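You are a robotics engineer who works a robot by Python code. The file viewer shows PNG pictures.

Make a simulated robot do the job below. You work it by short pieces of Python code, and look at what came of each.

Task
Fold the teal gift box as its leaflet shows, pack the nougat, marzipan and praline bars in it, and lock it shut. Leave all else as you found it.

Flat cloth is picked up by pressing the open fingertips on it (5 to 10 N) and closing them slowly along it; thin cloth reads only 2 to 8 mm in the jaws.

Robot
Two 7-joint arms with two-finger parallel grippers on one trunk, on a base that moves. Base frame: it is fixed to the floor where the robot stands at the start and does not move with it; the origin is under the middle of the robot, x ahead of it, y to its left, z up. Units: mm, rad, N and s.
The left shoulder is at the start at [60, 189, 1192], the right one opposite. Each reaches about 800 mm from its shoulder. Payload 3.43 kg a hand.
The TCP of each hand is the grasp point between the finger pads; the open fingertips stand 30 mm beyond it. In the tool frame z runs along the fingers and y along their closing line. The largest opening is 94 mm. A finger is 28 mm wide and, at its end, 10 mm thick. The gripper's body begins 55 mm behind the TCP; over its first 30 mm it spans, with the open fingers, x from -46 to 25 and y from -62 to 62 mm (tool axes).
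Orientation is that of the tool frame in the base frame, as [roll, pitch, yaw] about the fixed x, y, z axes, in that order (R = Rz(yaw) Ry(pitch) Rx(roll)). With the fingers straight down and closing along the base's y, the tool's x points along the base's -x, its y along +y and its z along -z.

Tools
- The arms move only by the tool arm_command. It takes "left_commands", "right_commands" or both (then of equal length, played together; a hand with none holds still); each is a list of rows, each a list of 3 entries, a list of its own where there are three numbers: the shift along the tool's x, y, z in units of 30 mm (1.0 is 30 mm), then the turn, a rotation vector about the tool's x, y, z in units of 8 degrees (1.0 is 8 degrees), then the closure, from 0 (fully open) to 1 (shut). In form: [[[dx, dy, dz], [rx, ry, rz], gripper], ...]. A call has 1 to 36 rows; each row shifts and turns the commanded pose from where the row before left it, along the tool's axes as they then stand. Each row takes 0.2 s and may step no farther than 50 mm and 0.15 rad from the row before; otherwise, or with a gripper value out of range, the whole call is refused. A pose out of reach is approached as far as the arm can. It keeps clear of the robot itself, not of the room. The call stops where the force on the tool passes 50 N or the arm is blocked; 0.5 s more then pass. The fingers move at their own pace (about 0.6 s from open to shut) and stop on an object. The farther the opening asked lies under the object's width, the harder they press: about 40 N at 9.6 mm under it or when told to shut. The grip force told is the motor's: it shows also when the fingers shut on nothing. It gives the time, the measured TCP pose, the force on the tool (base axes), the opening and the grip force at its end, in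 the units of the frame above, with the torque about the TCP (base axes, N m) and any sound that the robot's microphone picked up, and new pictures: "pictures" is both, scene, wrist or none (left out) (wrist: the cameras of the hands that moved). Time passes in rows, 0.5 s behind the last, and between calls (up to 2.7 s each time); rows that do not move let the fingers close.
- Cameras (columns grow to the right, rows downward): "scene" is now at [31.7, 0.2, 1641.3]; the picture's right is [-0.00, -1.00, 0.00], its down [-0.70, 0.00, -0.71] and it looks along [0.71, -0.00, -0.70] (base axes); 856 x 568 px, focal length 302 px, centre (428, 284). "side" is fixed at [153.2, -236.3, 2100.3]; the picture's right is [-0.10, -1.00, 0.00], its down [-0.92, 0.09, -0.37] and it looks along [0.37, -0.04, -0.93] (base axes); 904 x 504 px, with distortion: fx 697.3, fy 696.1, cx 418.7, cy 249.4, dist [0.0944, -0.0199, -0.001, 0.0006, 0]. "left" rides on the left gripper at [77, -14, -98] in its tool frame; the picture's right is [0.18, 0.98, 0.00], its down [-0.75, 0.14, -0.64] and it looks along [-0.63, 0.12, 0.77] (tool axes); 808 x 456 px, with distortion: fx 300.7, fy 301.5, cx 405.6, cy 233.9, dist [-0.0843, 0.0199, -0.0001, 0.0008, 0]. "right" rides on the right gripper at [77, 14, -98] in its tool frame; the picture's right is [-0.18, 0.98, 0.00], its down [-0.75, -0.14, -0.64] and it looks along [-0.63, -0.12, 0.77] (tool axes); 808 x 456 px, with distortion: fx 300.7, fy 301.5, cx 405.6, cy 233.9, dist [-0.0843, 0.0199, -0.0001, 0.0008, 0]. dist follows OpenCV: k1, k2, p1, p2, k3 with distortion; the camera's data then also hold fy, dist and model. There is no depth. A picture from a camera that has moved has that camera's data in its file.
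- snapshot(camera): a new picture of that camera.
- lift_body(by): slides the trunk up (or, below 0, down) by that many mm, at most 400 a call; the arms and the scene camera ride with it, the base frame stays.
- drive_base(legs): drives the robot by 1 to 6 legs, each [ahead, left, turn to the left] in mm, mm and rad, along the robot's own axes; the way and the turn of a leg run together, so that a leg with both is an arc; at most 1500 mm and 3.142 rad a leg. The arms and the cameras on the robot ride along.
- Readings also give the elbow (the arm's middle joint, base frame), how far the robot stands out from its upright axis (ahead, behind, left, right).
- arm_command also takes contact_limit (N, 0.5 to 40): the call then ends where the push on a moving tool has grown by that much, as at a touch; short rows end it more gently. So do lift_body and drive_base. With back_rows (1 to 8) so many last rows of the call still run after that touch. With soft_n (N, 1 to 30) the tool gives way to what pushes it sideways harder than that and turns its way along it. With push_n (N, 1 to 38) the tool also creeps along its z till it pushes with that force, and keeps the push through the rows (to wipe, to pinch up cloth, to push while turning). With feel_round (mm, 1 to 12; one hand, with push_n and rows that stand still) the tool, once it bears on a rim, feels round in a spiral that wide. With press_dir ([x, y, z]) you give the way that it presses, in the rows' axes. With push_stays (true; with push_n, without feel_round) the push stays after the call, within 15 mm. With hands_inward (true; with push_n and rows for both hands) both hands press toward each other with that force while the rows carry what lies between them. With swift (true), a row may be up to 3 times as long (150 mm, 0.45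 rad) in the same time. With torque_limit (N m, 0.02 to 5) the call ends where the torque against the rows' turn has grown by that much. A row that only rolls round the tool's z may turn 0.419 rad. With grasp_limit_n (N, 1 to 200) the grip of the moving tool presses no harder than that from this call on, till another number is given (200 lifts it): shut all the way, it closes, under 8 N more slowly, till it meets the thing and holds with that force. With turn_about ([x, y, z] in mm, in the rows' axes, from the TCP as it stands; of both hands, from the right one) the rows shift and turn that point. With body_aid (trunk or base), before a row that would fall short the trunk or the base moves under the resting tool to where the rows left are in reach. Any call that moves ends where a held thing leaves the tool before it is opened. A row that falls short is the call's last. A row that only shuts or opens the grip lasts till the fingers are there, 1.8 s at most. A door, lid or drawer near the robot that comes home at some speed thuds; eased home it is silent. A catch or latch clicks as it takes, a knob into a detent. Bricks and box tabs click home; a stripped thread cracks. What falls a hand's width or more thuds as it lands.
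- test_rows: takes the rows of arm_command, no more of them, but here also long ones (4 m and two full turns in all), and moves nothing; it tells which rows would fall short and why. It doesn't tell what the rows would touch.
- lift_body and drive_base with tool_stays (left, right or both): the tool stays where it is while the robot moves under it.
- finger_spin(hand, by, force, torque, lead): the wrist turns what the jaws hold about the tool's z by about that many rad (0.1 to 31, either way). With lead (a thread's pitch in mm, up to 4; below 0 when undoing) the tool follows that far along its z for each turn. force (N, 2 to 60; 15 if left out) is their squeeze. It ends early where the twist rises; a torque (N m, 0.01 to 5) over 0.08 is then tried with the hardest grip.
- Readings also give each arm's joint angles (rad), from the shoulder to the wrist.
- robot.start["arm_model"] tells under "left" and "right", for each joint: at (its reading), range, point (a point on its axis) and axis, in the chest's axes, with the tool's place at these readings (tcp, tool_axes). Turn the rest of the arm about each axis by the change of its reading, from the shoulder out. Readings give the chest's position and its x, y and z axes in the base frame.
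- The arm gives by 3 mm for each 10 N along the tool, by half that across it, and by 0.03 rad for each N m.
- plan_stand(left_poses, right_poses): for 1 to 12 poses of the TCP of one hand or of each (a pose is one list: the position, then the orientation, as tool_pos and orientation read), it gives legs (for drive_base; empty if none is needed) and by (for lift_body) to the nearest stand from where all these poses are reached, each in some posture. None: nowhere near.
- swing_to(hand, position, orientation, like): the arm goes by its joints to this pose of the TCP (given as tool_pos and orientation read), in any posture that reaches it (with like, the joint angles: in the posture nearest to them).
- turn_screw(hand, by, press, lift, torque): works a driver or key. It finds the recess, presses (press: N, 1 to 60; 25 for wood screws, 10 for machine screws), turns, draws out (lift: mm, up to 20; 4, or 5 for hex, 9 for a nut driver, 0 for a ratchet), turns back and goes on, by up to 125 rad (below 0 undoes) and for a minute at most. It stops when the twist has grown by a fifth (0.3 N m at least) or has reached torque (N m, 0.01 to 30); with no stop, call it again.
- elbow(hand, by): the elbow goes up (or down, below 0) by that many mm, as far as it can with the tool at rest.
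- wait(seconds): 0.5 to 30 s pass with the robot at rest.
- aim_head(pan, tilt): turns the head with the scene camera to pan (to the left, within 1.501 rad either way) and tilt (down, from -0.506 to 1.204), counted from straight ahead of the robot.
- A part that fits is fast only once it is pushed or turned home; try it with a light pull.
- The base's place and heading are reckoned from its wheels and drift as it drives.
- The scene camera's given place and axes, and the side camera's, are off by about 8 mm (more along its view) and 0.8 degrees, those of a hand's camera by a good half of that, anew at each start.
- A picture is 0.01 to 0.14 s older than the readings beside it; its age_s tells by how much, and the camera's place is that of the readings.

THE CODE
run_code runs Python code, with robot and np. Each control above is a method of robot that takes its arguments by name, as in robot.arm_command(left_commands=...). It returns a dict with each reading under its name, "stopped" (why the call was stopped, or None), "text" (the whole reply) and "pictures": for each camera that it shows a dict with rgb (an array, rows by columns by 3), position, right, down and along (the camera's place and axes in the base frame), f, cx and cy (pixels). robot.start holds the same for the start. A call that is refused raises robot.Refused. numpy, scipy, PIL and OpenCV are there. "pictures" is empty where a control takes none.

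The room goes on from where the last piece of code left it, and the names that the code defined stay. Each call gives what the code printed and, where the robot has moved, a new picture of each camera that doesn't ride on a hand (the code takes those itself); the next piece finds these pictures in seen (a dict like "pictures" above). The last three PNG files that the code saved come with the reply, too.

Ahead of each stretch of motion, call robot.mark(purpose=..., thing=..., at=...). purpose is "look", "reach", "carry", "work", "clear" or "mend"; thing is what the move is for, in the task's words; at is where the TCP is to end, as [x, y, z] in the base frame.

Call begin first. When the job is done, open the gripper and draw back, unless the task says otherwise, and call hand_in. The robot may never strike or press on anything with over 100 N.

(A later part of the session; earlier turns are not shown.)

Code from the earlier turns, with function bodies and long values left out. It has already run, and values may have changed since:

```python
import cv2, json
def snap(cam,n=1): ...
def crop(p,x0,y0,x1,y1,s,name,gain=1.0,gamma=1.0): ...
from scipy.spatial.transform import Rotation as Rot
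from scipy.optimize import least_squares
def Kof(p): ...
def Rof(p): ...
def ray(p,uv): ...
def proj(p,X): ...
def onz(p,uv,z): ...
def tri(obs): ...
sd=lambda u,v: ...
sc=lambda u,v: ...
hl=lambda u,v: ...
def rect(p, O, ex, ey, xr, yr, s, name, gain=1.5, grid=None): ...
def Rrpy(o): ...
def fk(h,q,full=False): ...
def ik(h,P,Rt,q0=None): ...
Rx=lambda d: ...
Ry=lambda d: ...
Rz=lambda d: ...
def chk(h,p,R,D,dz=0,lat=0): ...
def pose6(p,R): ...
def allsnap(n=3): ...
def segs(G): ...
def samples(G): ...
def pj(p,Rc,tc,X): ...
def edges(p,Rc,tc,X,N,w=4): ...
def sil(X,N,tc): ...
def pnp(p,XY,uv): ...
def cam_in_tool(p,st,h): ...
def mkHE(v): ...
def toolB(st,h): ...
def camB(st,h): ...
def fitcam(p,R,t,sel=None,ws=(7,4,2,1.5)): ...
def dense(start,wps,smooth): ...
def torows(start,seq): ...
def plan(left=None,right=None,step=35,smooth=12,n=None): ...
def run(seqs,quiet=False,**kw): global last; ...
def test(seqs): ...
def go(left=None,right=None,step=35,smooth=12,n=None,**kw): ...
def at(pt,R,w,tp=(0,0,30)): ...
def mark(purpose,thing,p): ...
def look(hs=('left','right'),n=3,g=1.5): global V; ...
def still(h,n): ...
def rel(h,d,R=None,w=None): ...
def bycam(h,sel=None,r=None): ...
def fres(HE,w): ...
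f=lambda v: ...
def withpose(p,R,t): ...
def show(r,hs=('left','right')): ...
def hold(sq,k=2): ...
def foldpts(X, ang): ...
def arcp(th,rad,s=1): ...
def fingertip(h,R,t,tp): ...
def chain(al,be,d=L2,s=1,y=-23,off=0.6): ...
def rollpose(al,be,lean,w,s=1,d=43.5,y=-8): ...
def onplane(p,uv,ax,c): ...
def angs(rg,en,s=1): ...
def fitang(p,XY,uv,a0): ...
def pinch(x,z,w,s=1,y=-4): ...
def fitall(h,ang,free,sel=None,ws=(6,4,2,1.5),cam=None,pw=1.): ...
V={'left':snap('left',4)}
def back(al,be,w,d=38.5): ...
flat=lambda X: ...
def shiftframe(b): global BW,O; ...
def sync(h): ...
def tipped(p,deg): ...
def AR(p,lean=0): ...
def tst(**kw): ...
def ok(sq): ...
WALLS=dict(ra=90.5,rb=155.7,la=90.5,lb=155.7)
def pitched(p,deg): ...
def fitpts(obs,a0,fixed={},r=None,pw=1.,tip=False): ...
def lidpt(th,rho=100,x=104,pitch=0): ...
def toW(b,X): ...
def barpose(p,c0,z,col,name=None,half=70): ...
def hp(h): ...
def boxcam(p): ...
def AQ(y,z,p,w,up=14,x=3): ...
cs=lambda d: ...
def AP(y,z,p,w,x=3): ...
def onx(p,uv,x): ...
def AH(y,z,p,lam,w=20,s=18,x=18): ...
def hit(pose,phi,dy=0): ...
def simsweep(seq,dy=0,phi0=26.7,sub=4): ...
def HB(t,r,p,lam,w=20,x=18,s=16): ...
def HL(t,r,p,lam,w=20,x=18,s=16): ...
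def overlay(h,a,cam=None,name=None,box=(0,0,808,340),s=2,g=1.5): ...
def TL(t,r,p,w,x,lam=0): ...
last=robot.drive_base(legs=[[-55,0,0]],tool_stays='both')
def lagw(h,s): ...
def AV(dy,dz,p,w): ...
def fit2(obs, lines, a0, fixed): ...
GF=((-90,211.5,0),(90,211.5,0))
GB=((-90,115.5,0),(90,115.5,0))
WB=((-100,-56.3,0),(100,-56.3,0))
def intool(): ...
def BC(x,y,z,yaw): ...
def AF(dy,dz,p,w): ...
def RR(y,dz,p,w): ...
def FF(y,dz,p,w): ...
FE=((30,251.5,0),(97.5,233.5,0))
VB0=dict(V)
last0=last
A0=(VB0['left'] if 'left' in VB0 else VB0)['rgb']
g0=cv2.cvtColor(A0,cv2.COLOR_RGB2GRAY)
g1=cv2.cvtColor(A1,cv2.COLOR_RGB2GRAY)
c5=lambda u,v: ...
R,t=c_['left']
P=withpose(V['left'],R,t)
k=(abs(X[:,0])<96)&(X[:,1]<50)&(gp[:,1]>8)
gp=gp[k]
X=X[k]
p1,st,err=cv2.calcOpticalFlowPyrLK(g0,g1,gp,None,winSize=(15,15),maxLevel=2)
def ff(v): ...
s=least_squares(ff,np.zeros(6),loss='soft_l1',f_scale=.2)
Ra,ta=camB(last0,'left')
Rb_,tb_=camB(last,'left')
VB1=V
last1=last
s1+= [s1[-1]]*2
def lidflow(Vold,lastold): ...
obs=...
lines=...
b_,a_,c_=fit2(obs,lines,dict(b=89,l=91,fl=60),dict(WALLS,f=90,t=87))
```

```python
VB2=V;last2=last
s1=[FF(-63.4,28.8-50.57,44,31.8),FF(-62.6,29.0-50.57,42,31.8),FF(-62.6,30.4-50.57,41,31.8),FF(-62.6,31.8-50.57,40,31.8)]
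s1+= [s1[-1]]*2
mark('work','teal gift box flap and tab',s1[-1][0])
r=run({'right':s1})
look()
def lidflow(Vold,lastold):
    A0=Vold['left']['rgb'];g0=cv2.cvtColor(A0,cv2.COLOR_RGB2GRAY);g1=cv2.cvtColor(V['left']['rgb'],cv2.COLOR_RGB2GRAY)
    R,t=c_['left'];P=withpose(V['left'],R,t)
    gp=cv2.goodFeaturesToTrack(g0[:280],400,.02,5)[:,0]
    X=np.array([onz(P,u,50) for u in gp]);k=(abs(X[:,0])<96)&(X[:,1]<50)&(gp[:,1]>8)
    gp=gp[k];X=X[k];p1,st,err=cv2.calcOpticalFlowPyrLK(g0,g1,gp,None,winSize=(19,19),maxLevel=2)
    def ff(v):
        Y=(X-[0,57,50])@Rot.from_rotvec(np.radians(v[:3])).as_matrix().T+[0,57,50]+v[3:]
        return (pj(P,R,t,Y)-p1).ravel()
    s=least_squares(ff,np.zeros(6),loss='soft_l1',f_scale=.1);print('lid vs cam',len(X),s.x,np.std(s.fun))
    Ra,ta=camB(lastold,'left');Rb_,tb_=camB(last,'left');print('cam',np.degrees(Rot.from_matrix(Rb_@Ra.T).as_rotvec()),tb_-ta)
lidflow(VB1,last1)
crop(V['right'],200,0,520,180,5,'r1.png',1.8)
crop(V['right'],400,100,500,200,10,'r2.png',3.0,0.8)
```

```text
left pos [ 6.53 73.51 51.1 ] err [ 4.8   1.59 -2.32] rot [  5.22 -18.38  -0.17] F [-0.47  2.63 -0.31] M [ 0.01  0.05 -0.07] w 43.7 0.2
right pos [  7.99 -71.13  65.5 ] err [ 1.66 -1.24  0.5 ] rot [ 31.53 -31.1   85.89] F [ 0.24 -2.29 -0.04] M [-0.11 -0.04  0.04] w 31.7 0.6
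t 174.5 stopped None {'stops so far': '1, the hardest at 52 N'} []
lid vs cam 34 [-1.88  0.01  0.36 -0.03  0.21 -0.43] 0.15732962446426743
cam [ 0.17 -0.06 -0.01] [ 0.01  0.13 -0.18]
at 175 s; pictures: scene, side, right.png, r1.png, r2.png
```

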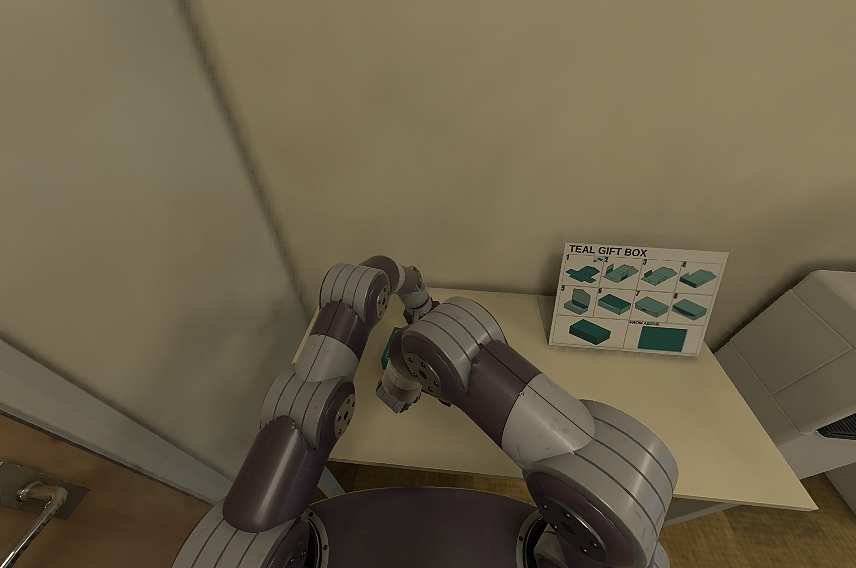

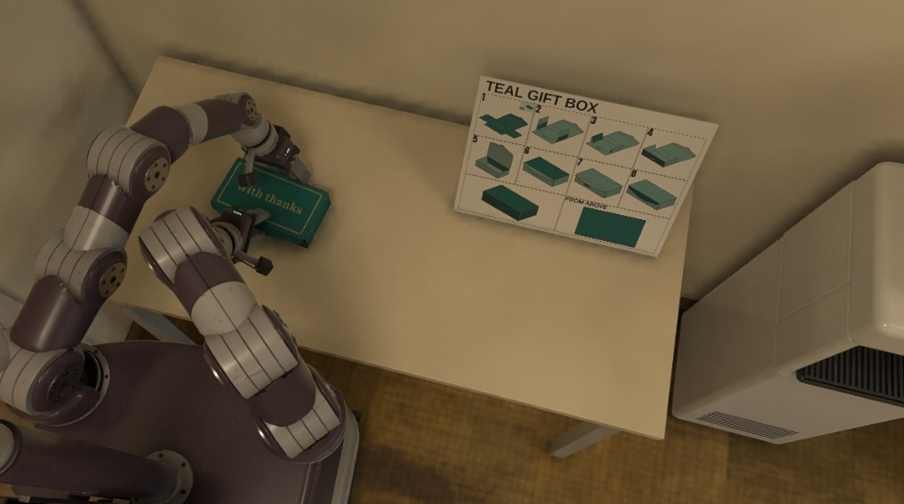

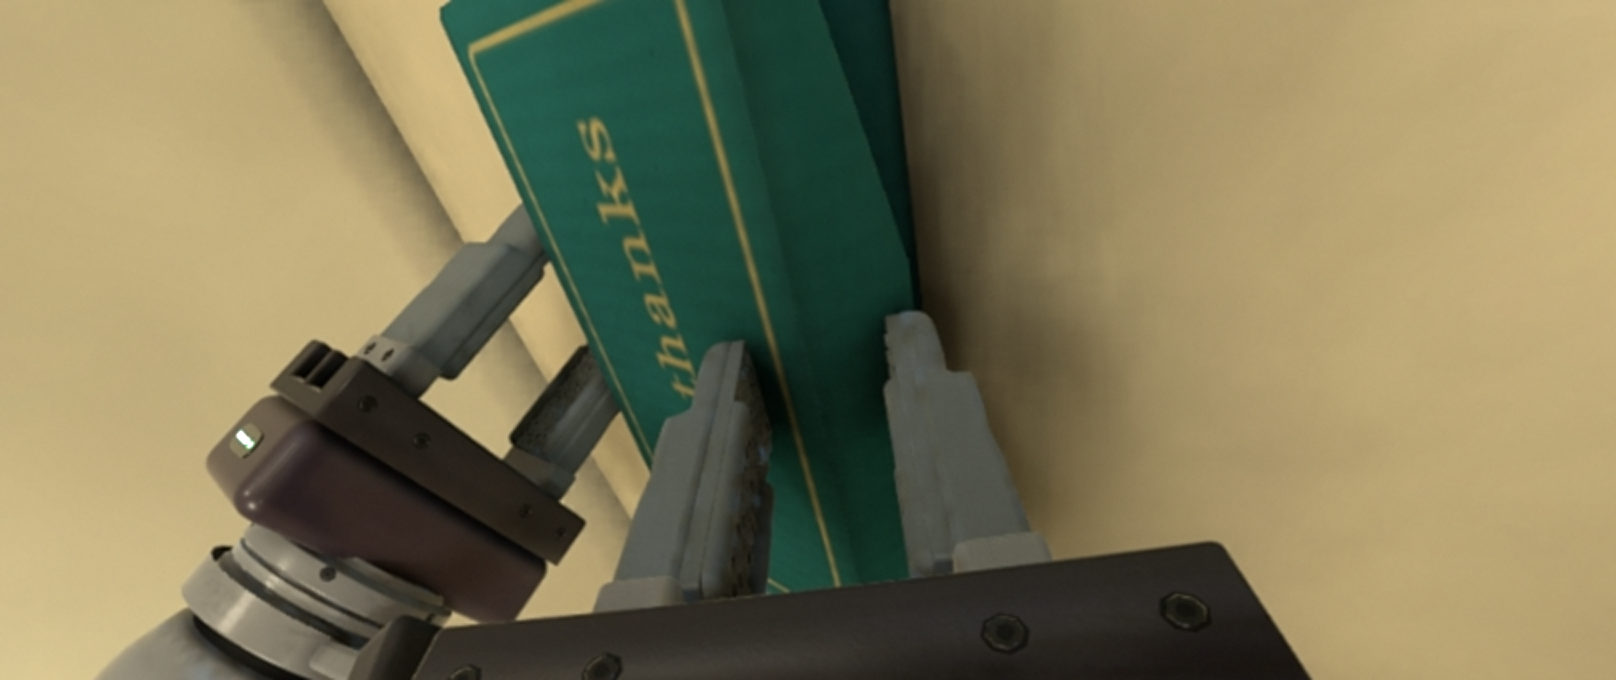

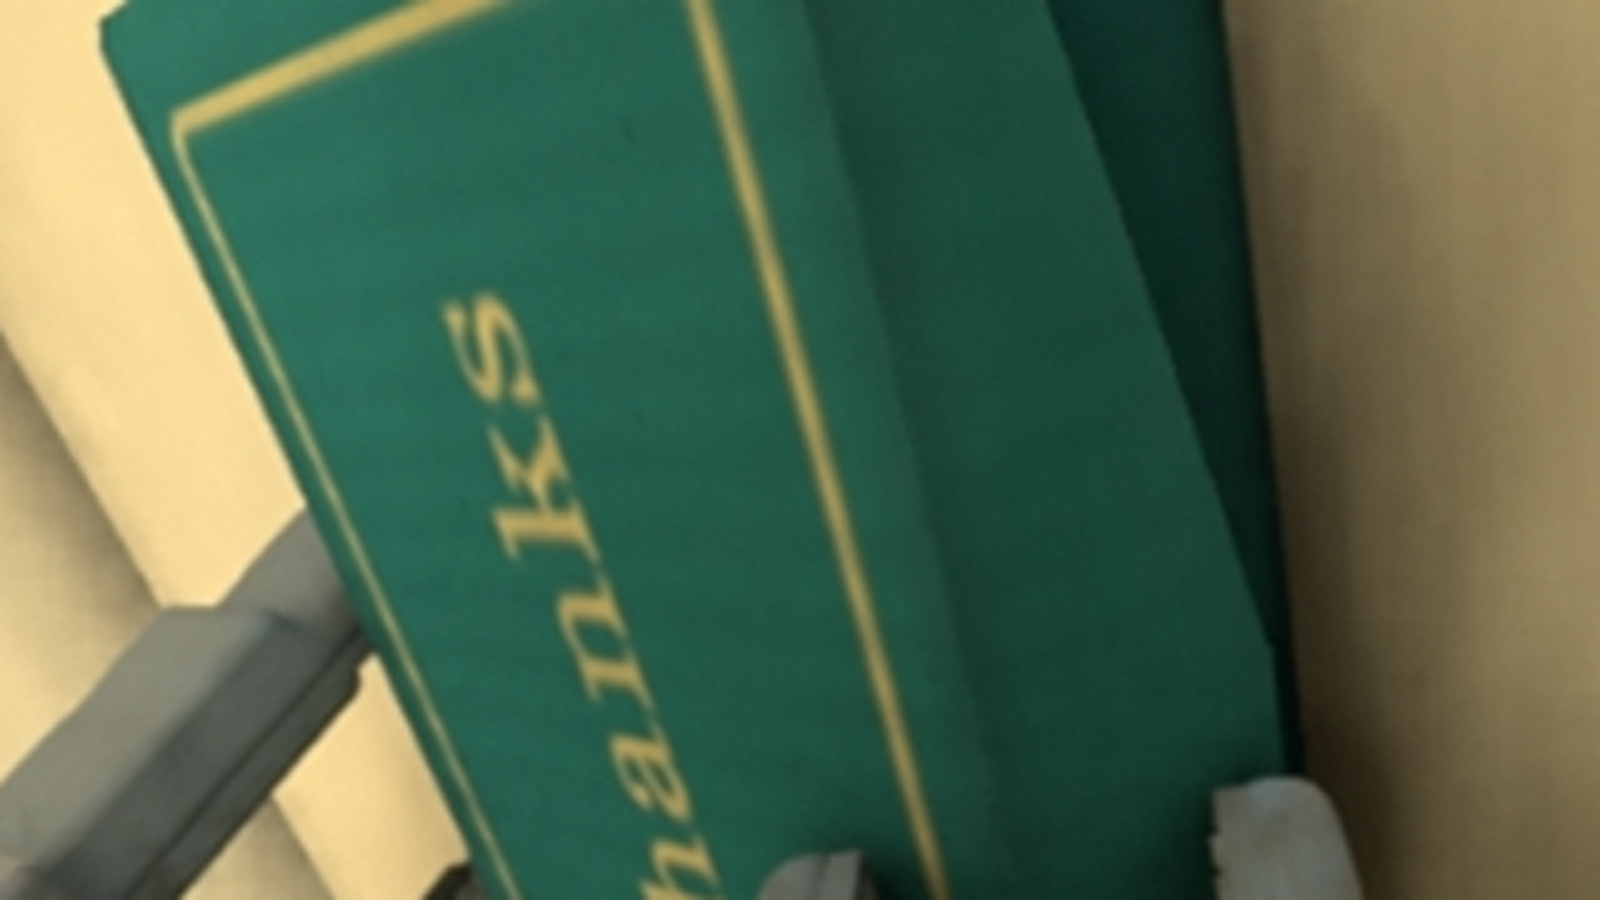

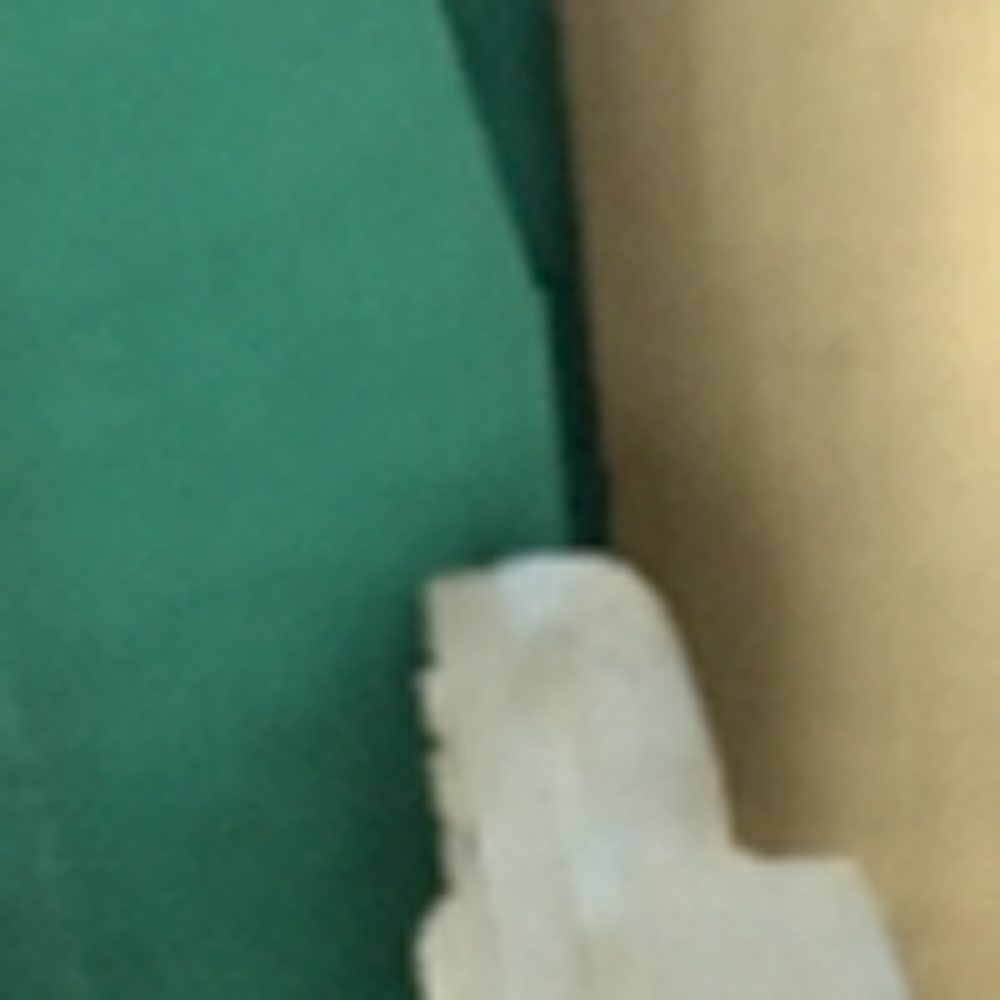

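```python
def trackL():
    g0=cv2.cvtColor(VB0['left']['rgb'],cv2.COLOR_RGB2GRAY);g1=cv2.cvtColor(V['left']['rgb'],cv2.COLOR_RGB2GRAY)
    p1,_,_=cv2.calcOpticalFlowPyrLK(g0,g1,np.array([hl(469,235),hl(1389,542)],np.float32),None,winSize=(19,19),maxLevel=2)
    return [((92,115.5,0),tuple(2*(p1[0]+.5))),((-92,115.5,0),tuple(2*(p1[1]+.5)))]
obs={'right':[((92,115.5,0),c5(179,124)),((30,251.5,0),(909,258))],'left':trackL()}
lines={'right':[GF+(c5(699,5),),GF+(c5(938,890),),GB+(c5(510,890),),GB+(c5(338,530),),WB+(c5(1222,5),),WB+(c5(1304,770),),FE+(c5(1046,3),)]}
b_,a_,c_=fit2(obs,lines,dict(b=89,l=91,fl=60),dict(WALLS,f=90,t=87))
```

```text
box [1.55 1.78 1.32] {'b': 90.6, 'l': 88.2, 'fl': 69.9} res [-1.8  0.5  0.6  0.1 -0.6 -0.3 -0.2 -1.7 -0.2 -0.1  1.4 -0.   0.  -0.1 -0.1]
rear pad [  5.46 -42.07  52.83] front pad [  4.98 -66.29  32.39] B corner [26.3  87.87 26.97]
L,F,T,tip,walltop [[55.5, 50.1], [-59.0, 52.6], [-70.3, 23.7], [-58.7, 18.5], [-56.0, 47.6]]
at 175 s; pictures: none, as the robot has not moved
```

```python
s1=[FF(-61.2,31.2-50.57,40.5,31.8),FF(-59.8,30.3-50.57,41,31.8),FF(-58.0,28.8-50.57,42,31.8)]
s1+= [s1[-1]]*2
mark('work','teal gift box flap and tab',s1[-1][0])
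r=run({'right':s1})
look()
lidflow(VB1,last1)
crop(V['right'],200,0,520,180,5,'r1.png',1.8)
crop(V['right'],400,100,500,200,10,'r2.png',3.0,0.8)
```

```text
left pos [ 6.57 73.64 51.1 ] err [ 4.84  1.73 -2.32] rot [  5.21 -18.33  -0.23] F [0.36 2.86 0.06] M [ 0.02 -0.05 -0.01] w 43.7 0.1
right pos [  7.78 -66.53  62.2 ] err [ 1.45 -0.09  0.47] rot [ 32.82 -32.69  85.83] F [ 0.01 -2.79 -0.35] M [-0.09 -0.    0.06] w 32.0 0.8
t 175.6 stopped None {'heard': 'click', 'stops so far': '1, the hardest at 52 N'} []
lid vs cam 34 [-0.46 -0.06  0.41 -0.02  0.22 -0.36] 0.12689959945614354
cam [ 0.17  0.   -0.06] [ 0.06  0.28 -0.16]
at 176 s; pictures: scene, side, right.png, r1.png, r2.png
```

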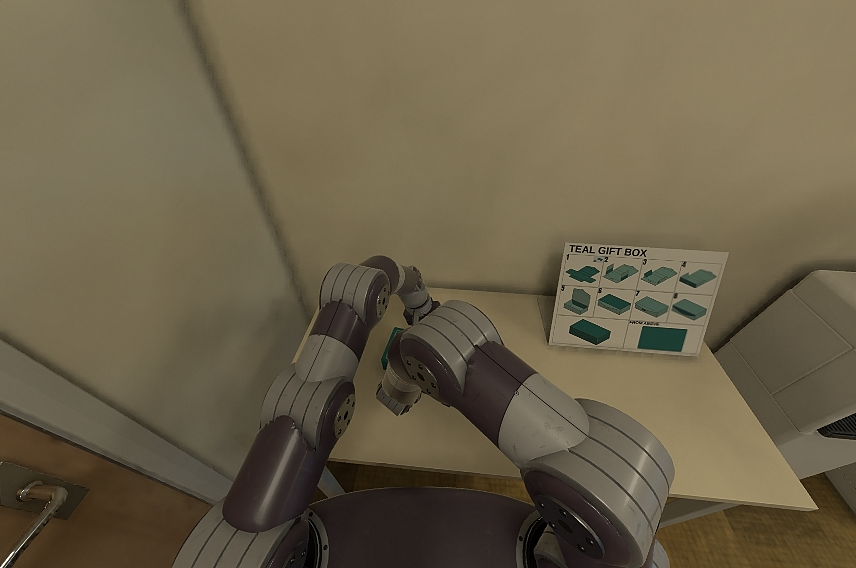

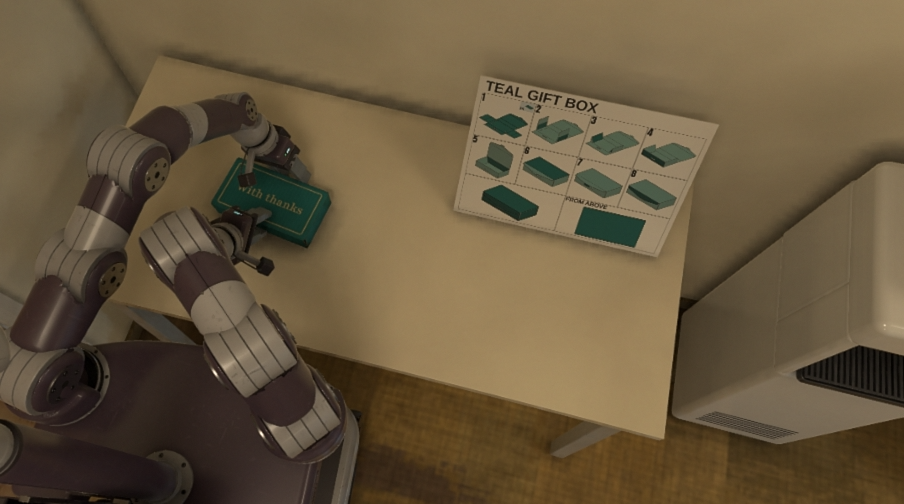

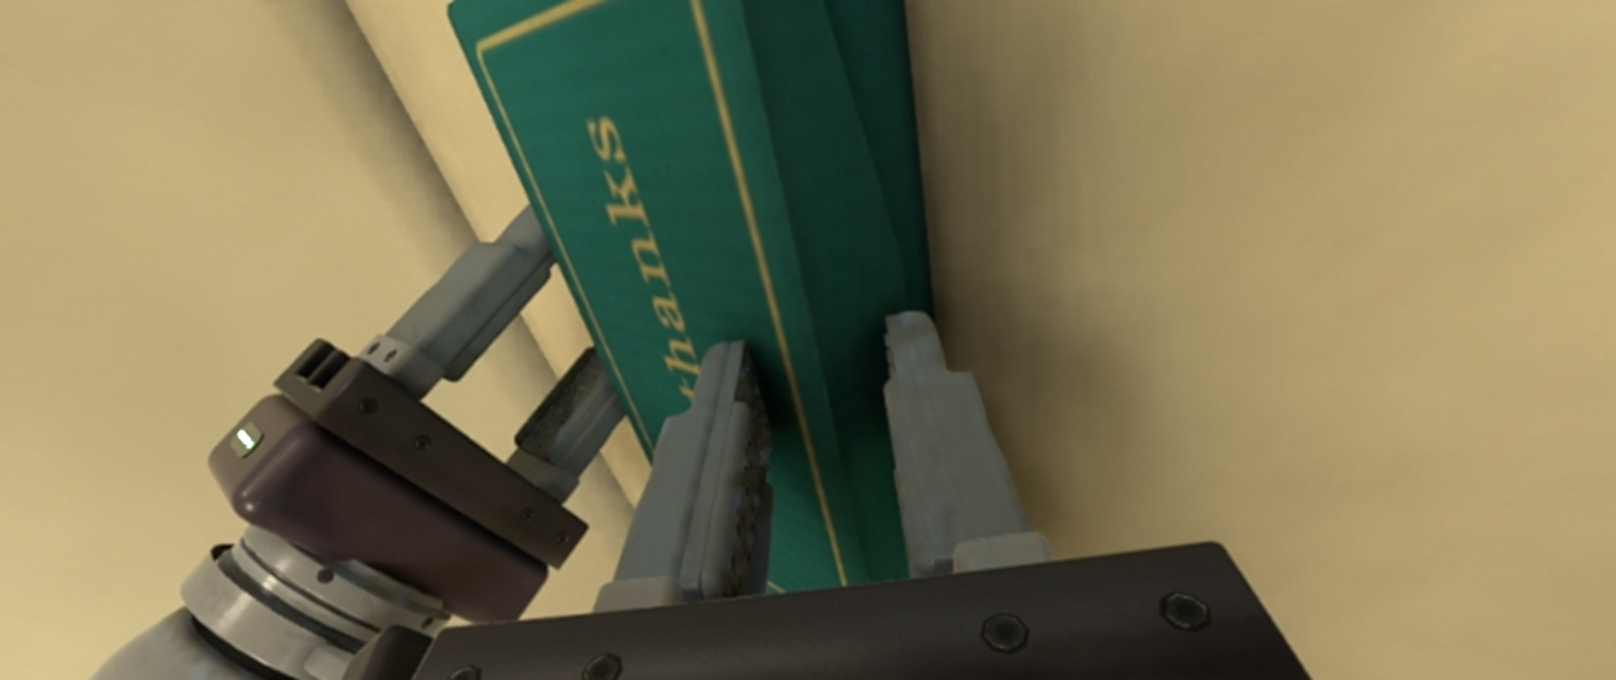

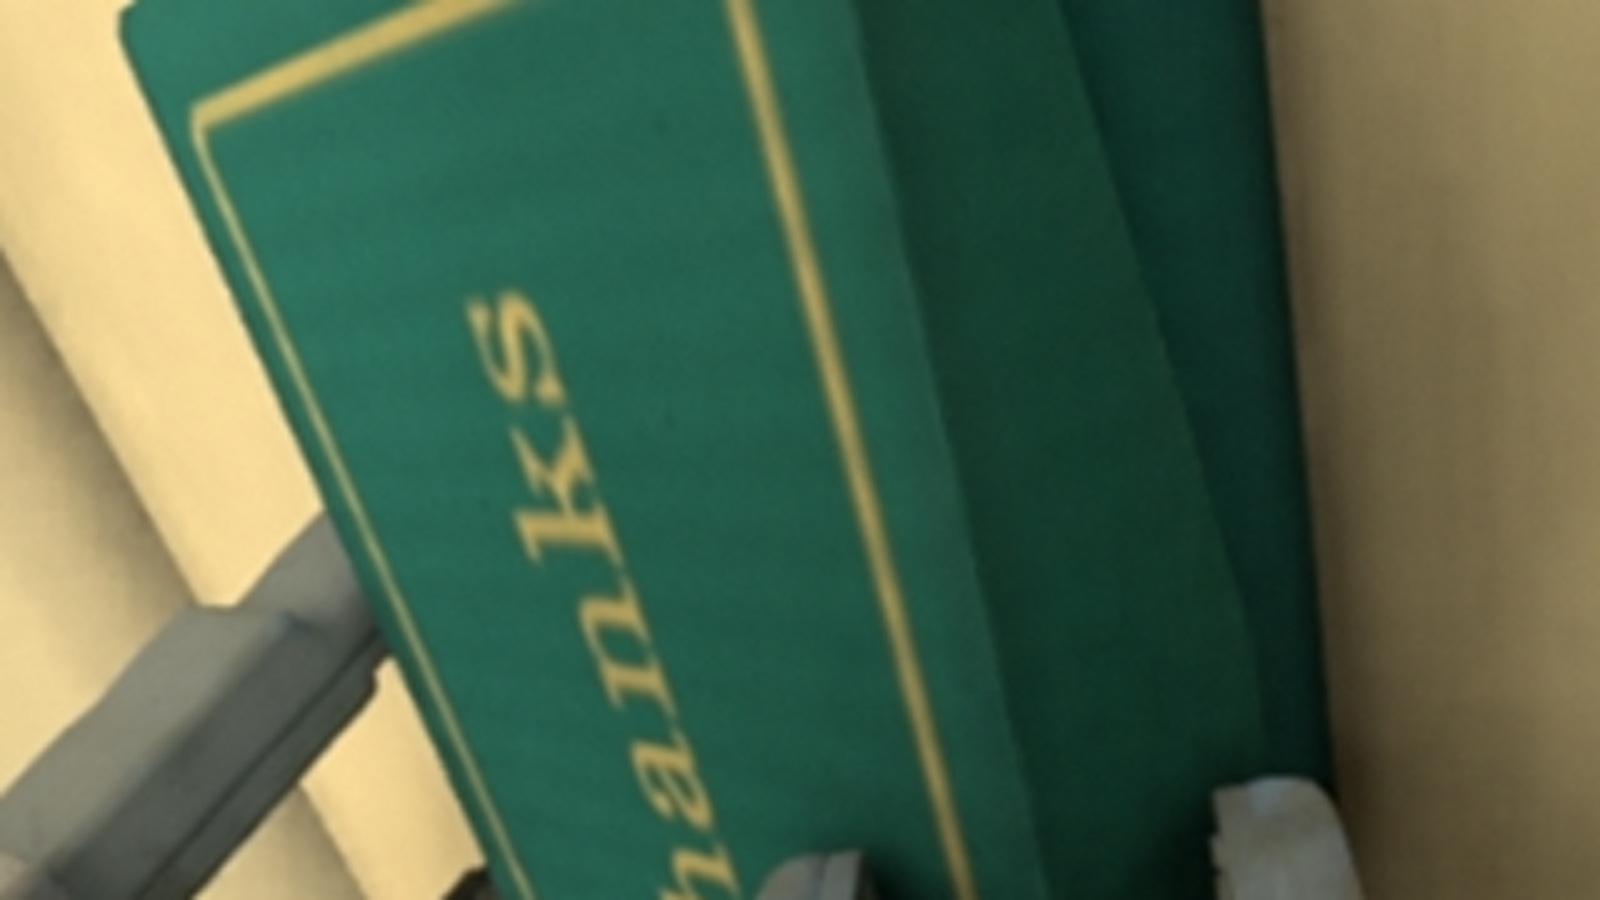

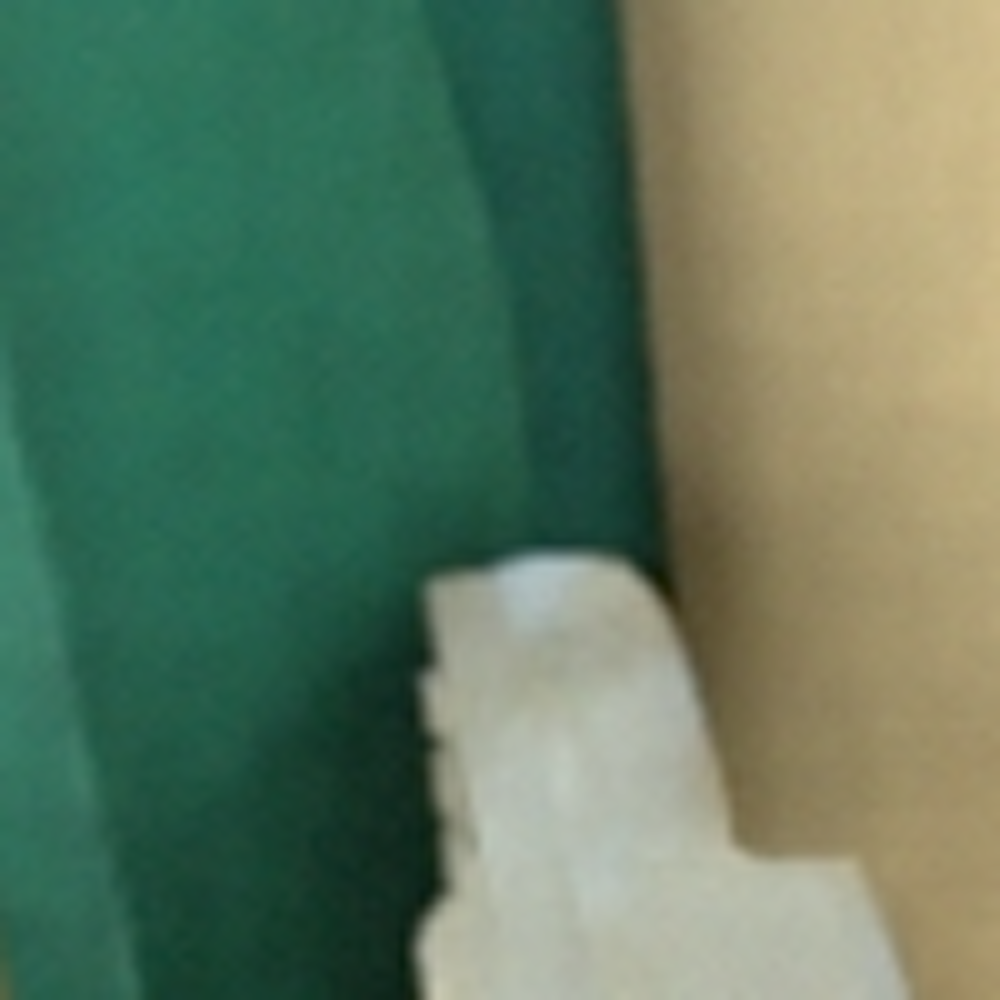

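```python
s1=[FF(-56.2,28.0-50.57,42,31.8),FF(-54.2,27.4-50.57,42,31.8)]
s1+= [s1[-1]]*2
mark('work','teal gift box flap and tab',s1[-1][0])
r=run({'right':s1})
look()
lidflow(VB1,last1)
crop(V['right'],200,0,520,180,5,'r1.png',1.8)
```

```text
left pos [ 5.99 73.65 51.6 ] err [ 4.26  1.74 -1.82] rot [  5.32 -18.33  -0.24] F [-0.34  6.1  -0.4 ] M [-0.01 -0.03 -0.06] w 43.7 0.5
right pos [  8.22 -64.09  61.5 ] err [ 1.9  -1.44  1.17] rot [ 32.93 -32.68  85.85] F [ 0.58 -7.62  5.4 ] M [-0.14  0.01  0.1 ] w 32.3 1.5
t 176.5 stopped None {'stops so far': '1, the hardest at 52 N'} []
lid vs cam 34 [ 0.11 -0.34  0.21 -0.    0.32  0.15] 0.4470636946711408
cam [ 0.29  0.   -0.06] [-0.52  0.11  0.16]
at 177 s; pictures: scene, side, left.png, right.png, r1.png
```

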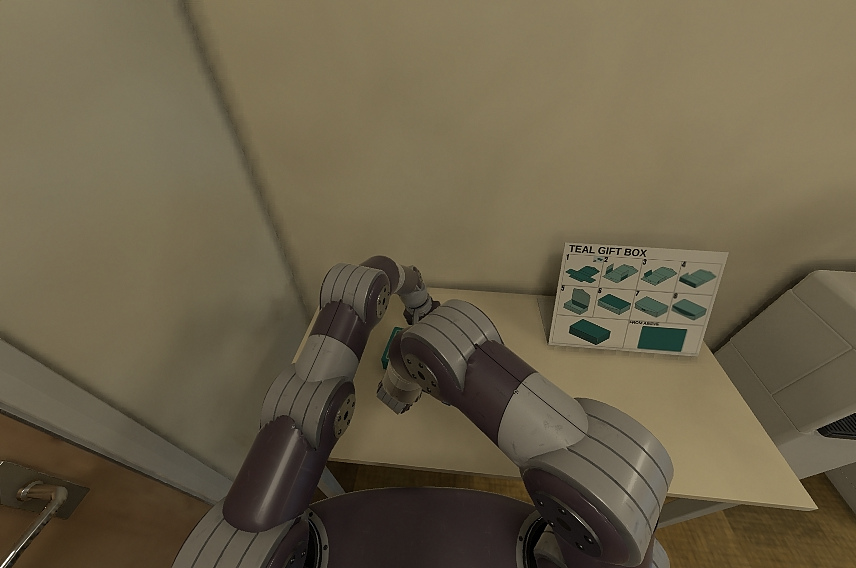

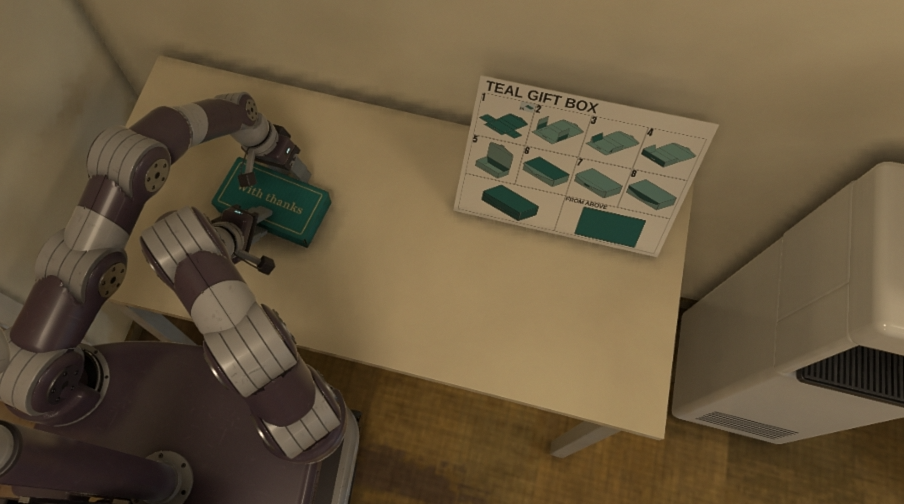

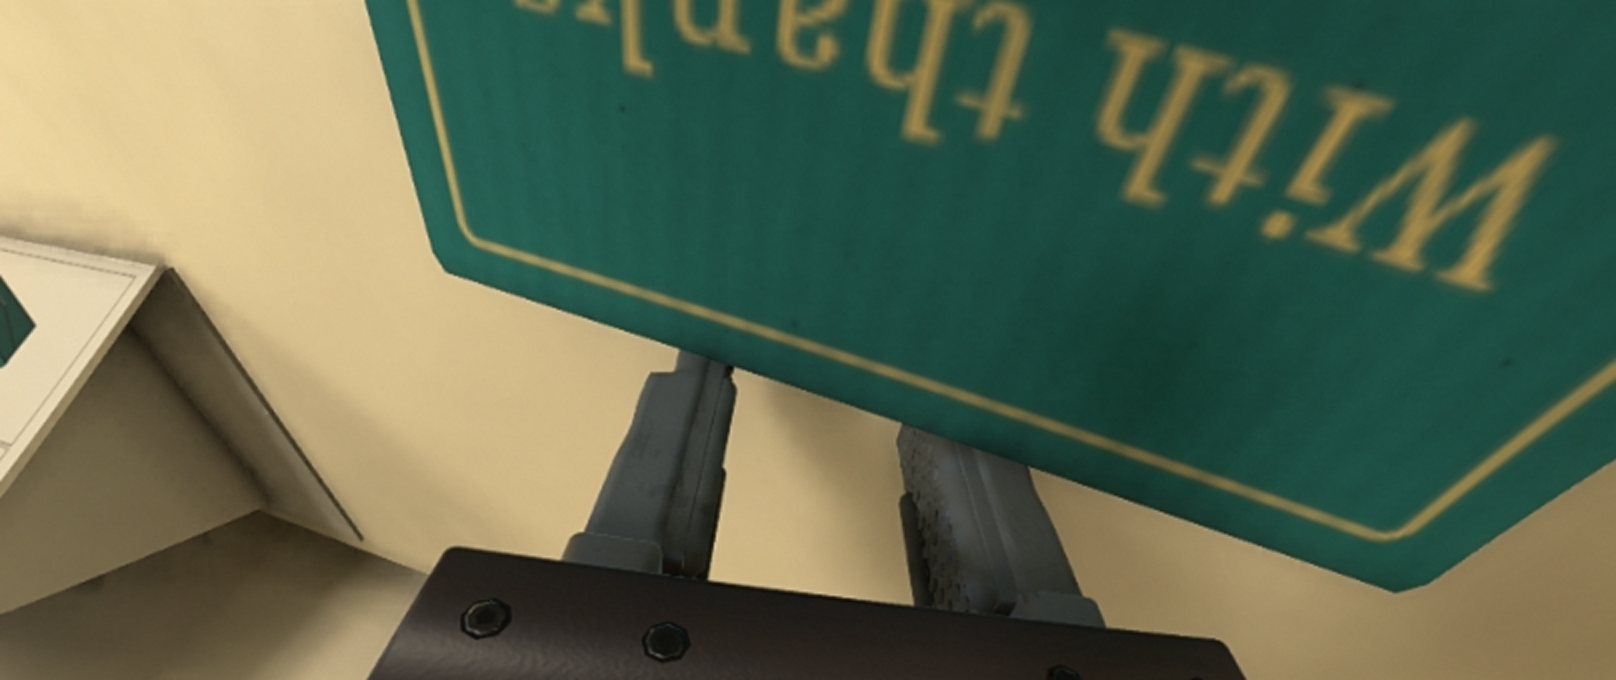

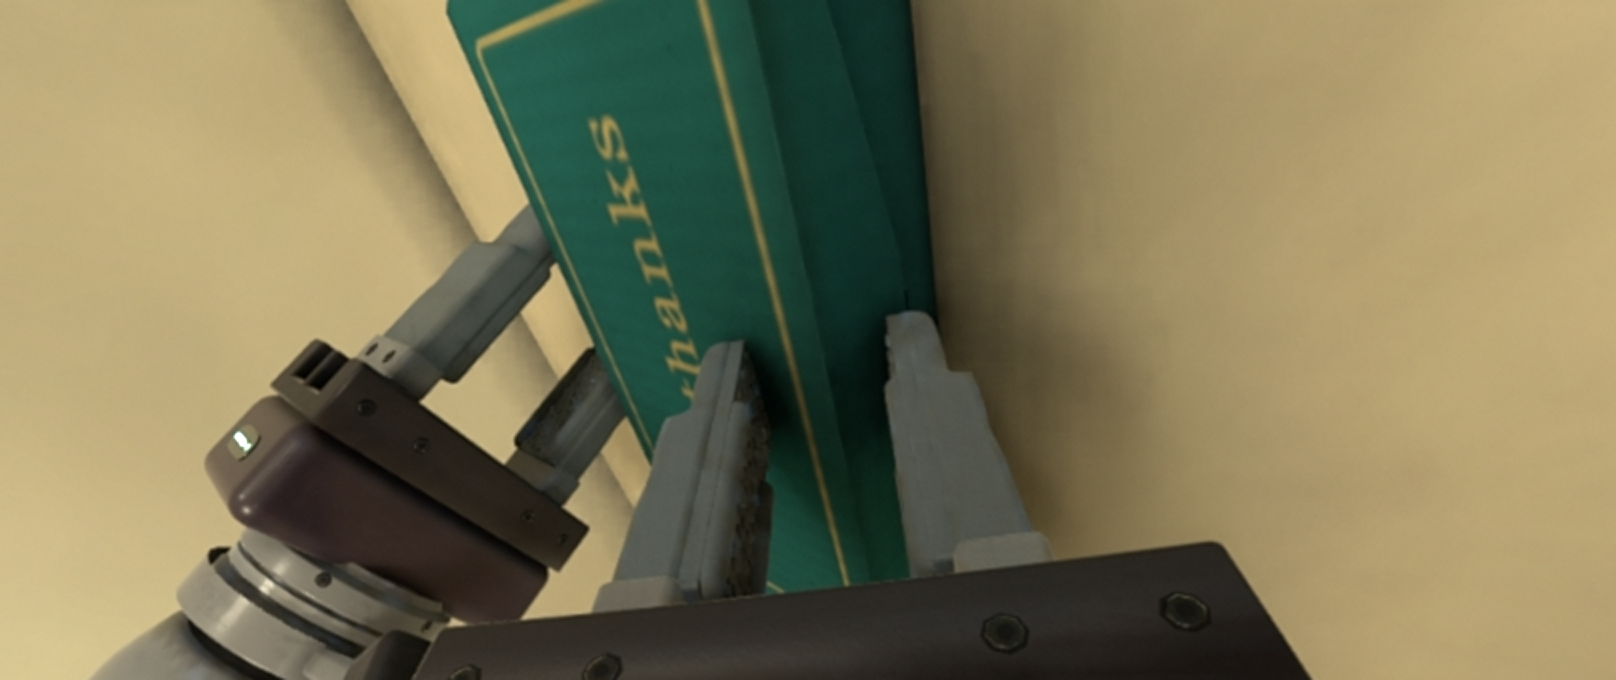

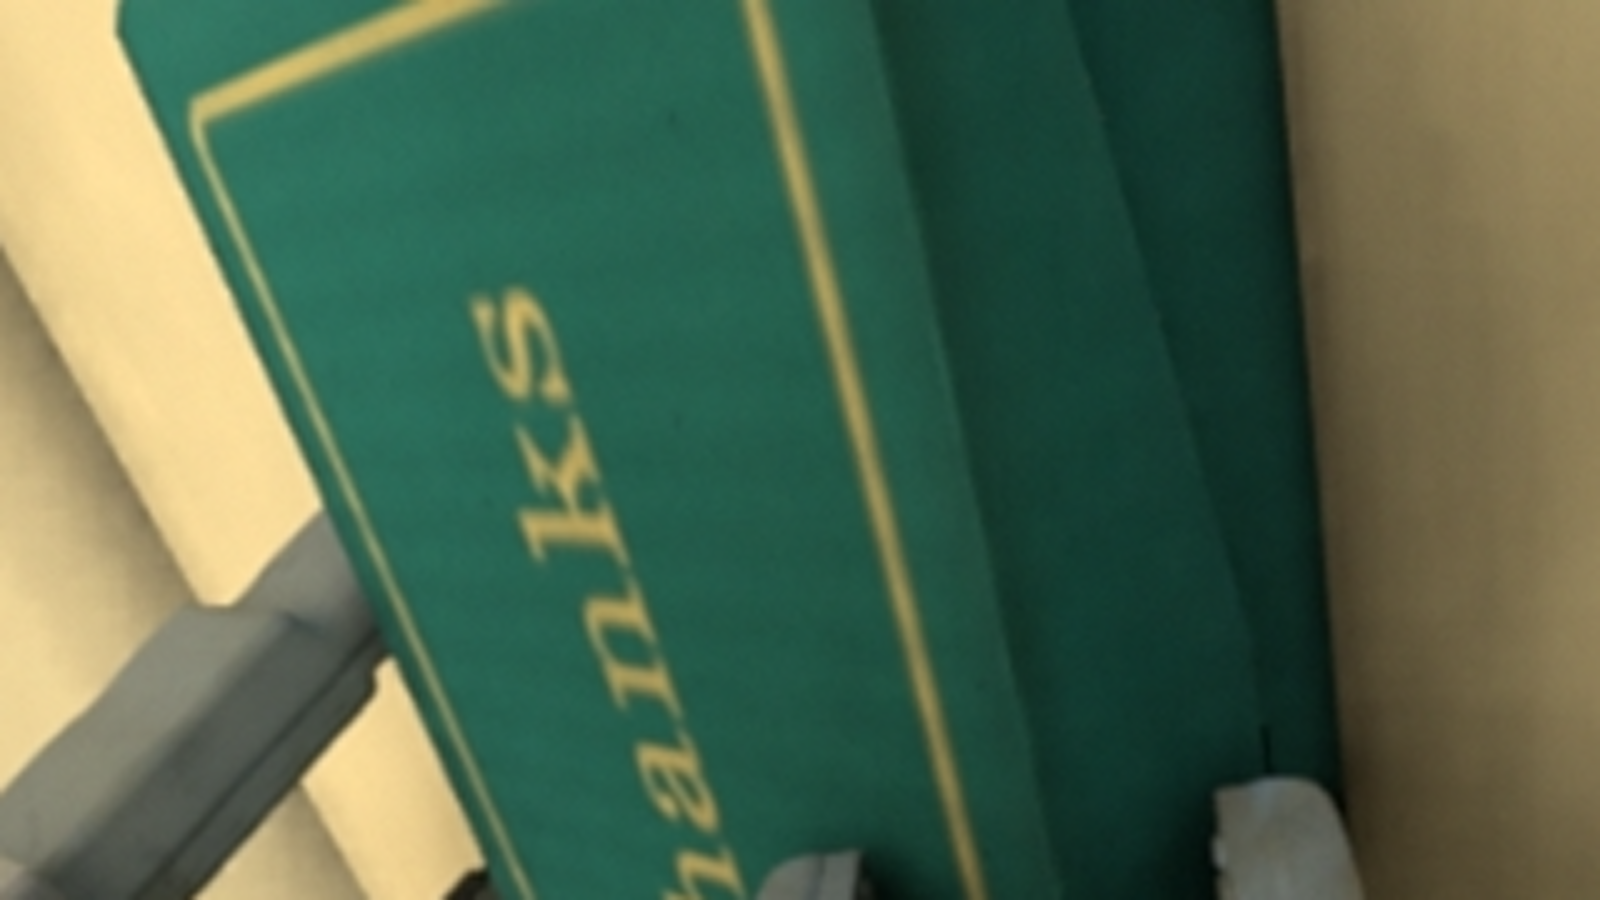

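```python
VB3=V;last3=last
s1=[FF(-55.5,29.8-50.57,42,31.8),FF(-58.5,32.0-50.57,42,31.8),FF(-65,34.5-50.57,42,31.8)]
s1+= [s1[-1]]*2
mark('work','teal gift box lock, light pull',s1[-1][0])
r=run({'right':s1})
look()
lidflow(VB3,last3)
crop(V['right'],200,0,520,180,5,'r1.png',1.8)
```

```text
left pos [ 5.97 73.07 51.1 ] err [ 4.24  1.16 -2.32] rot [  5.16 -18.33  -0.16] F [-0.07 -0.03 -0.38] M [-0.02 -0.02  0.02] w 43.7 0.1
right pos [  6.75 -73.8   70.  ] err [ 0.42 -0.35  2.57] rot [ 32.92 -32.83  85.55] F [0.36 0.09 0.03] M [-0.02  0.02  0.  ] w 31.5 0.1
t 177.6 stopped None {'stops so far': '1, the hardest at 52 N'} []
lid vs cam 45 [ 0.08 -0.01  0.21 -0.19 -0.5   0.16] 0.5275579877740676
cam [-0.17 -0.    0.06] [ 0.07 -0.32 -0.24]
at 178 s; pictures: scene, side, left.png, right.png, r1.png
```

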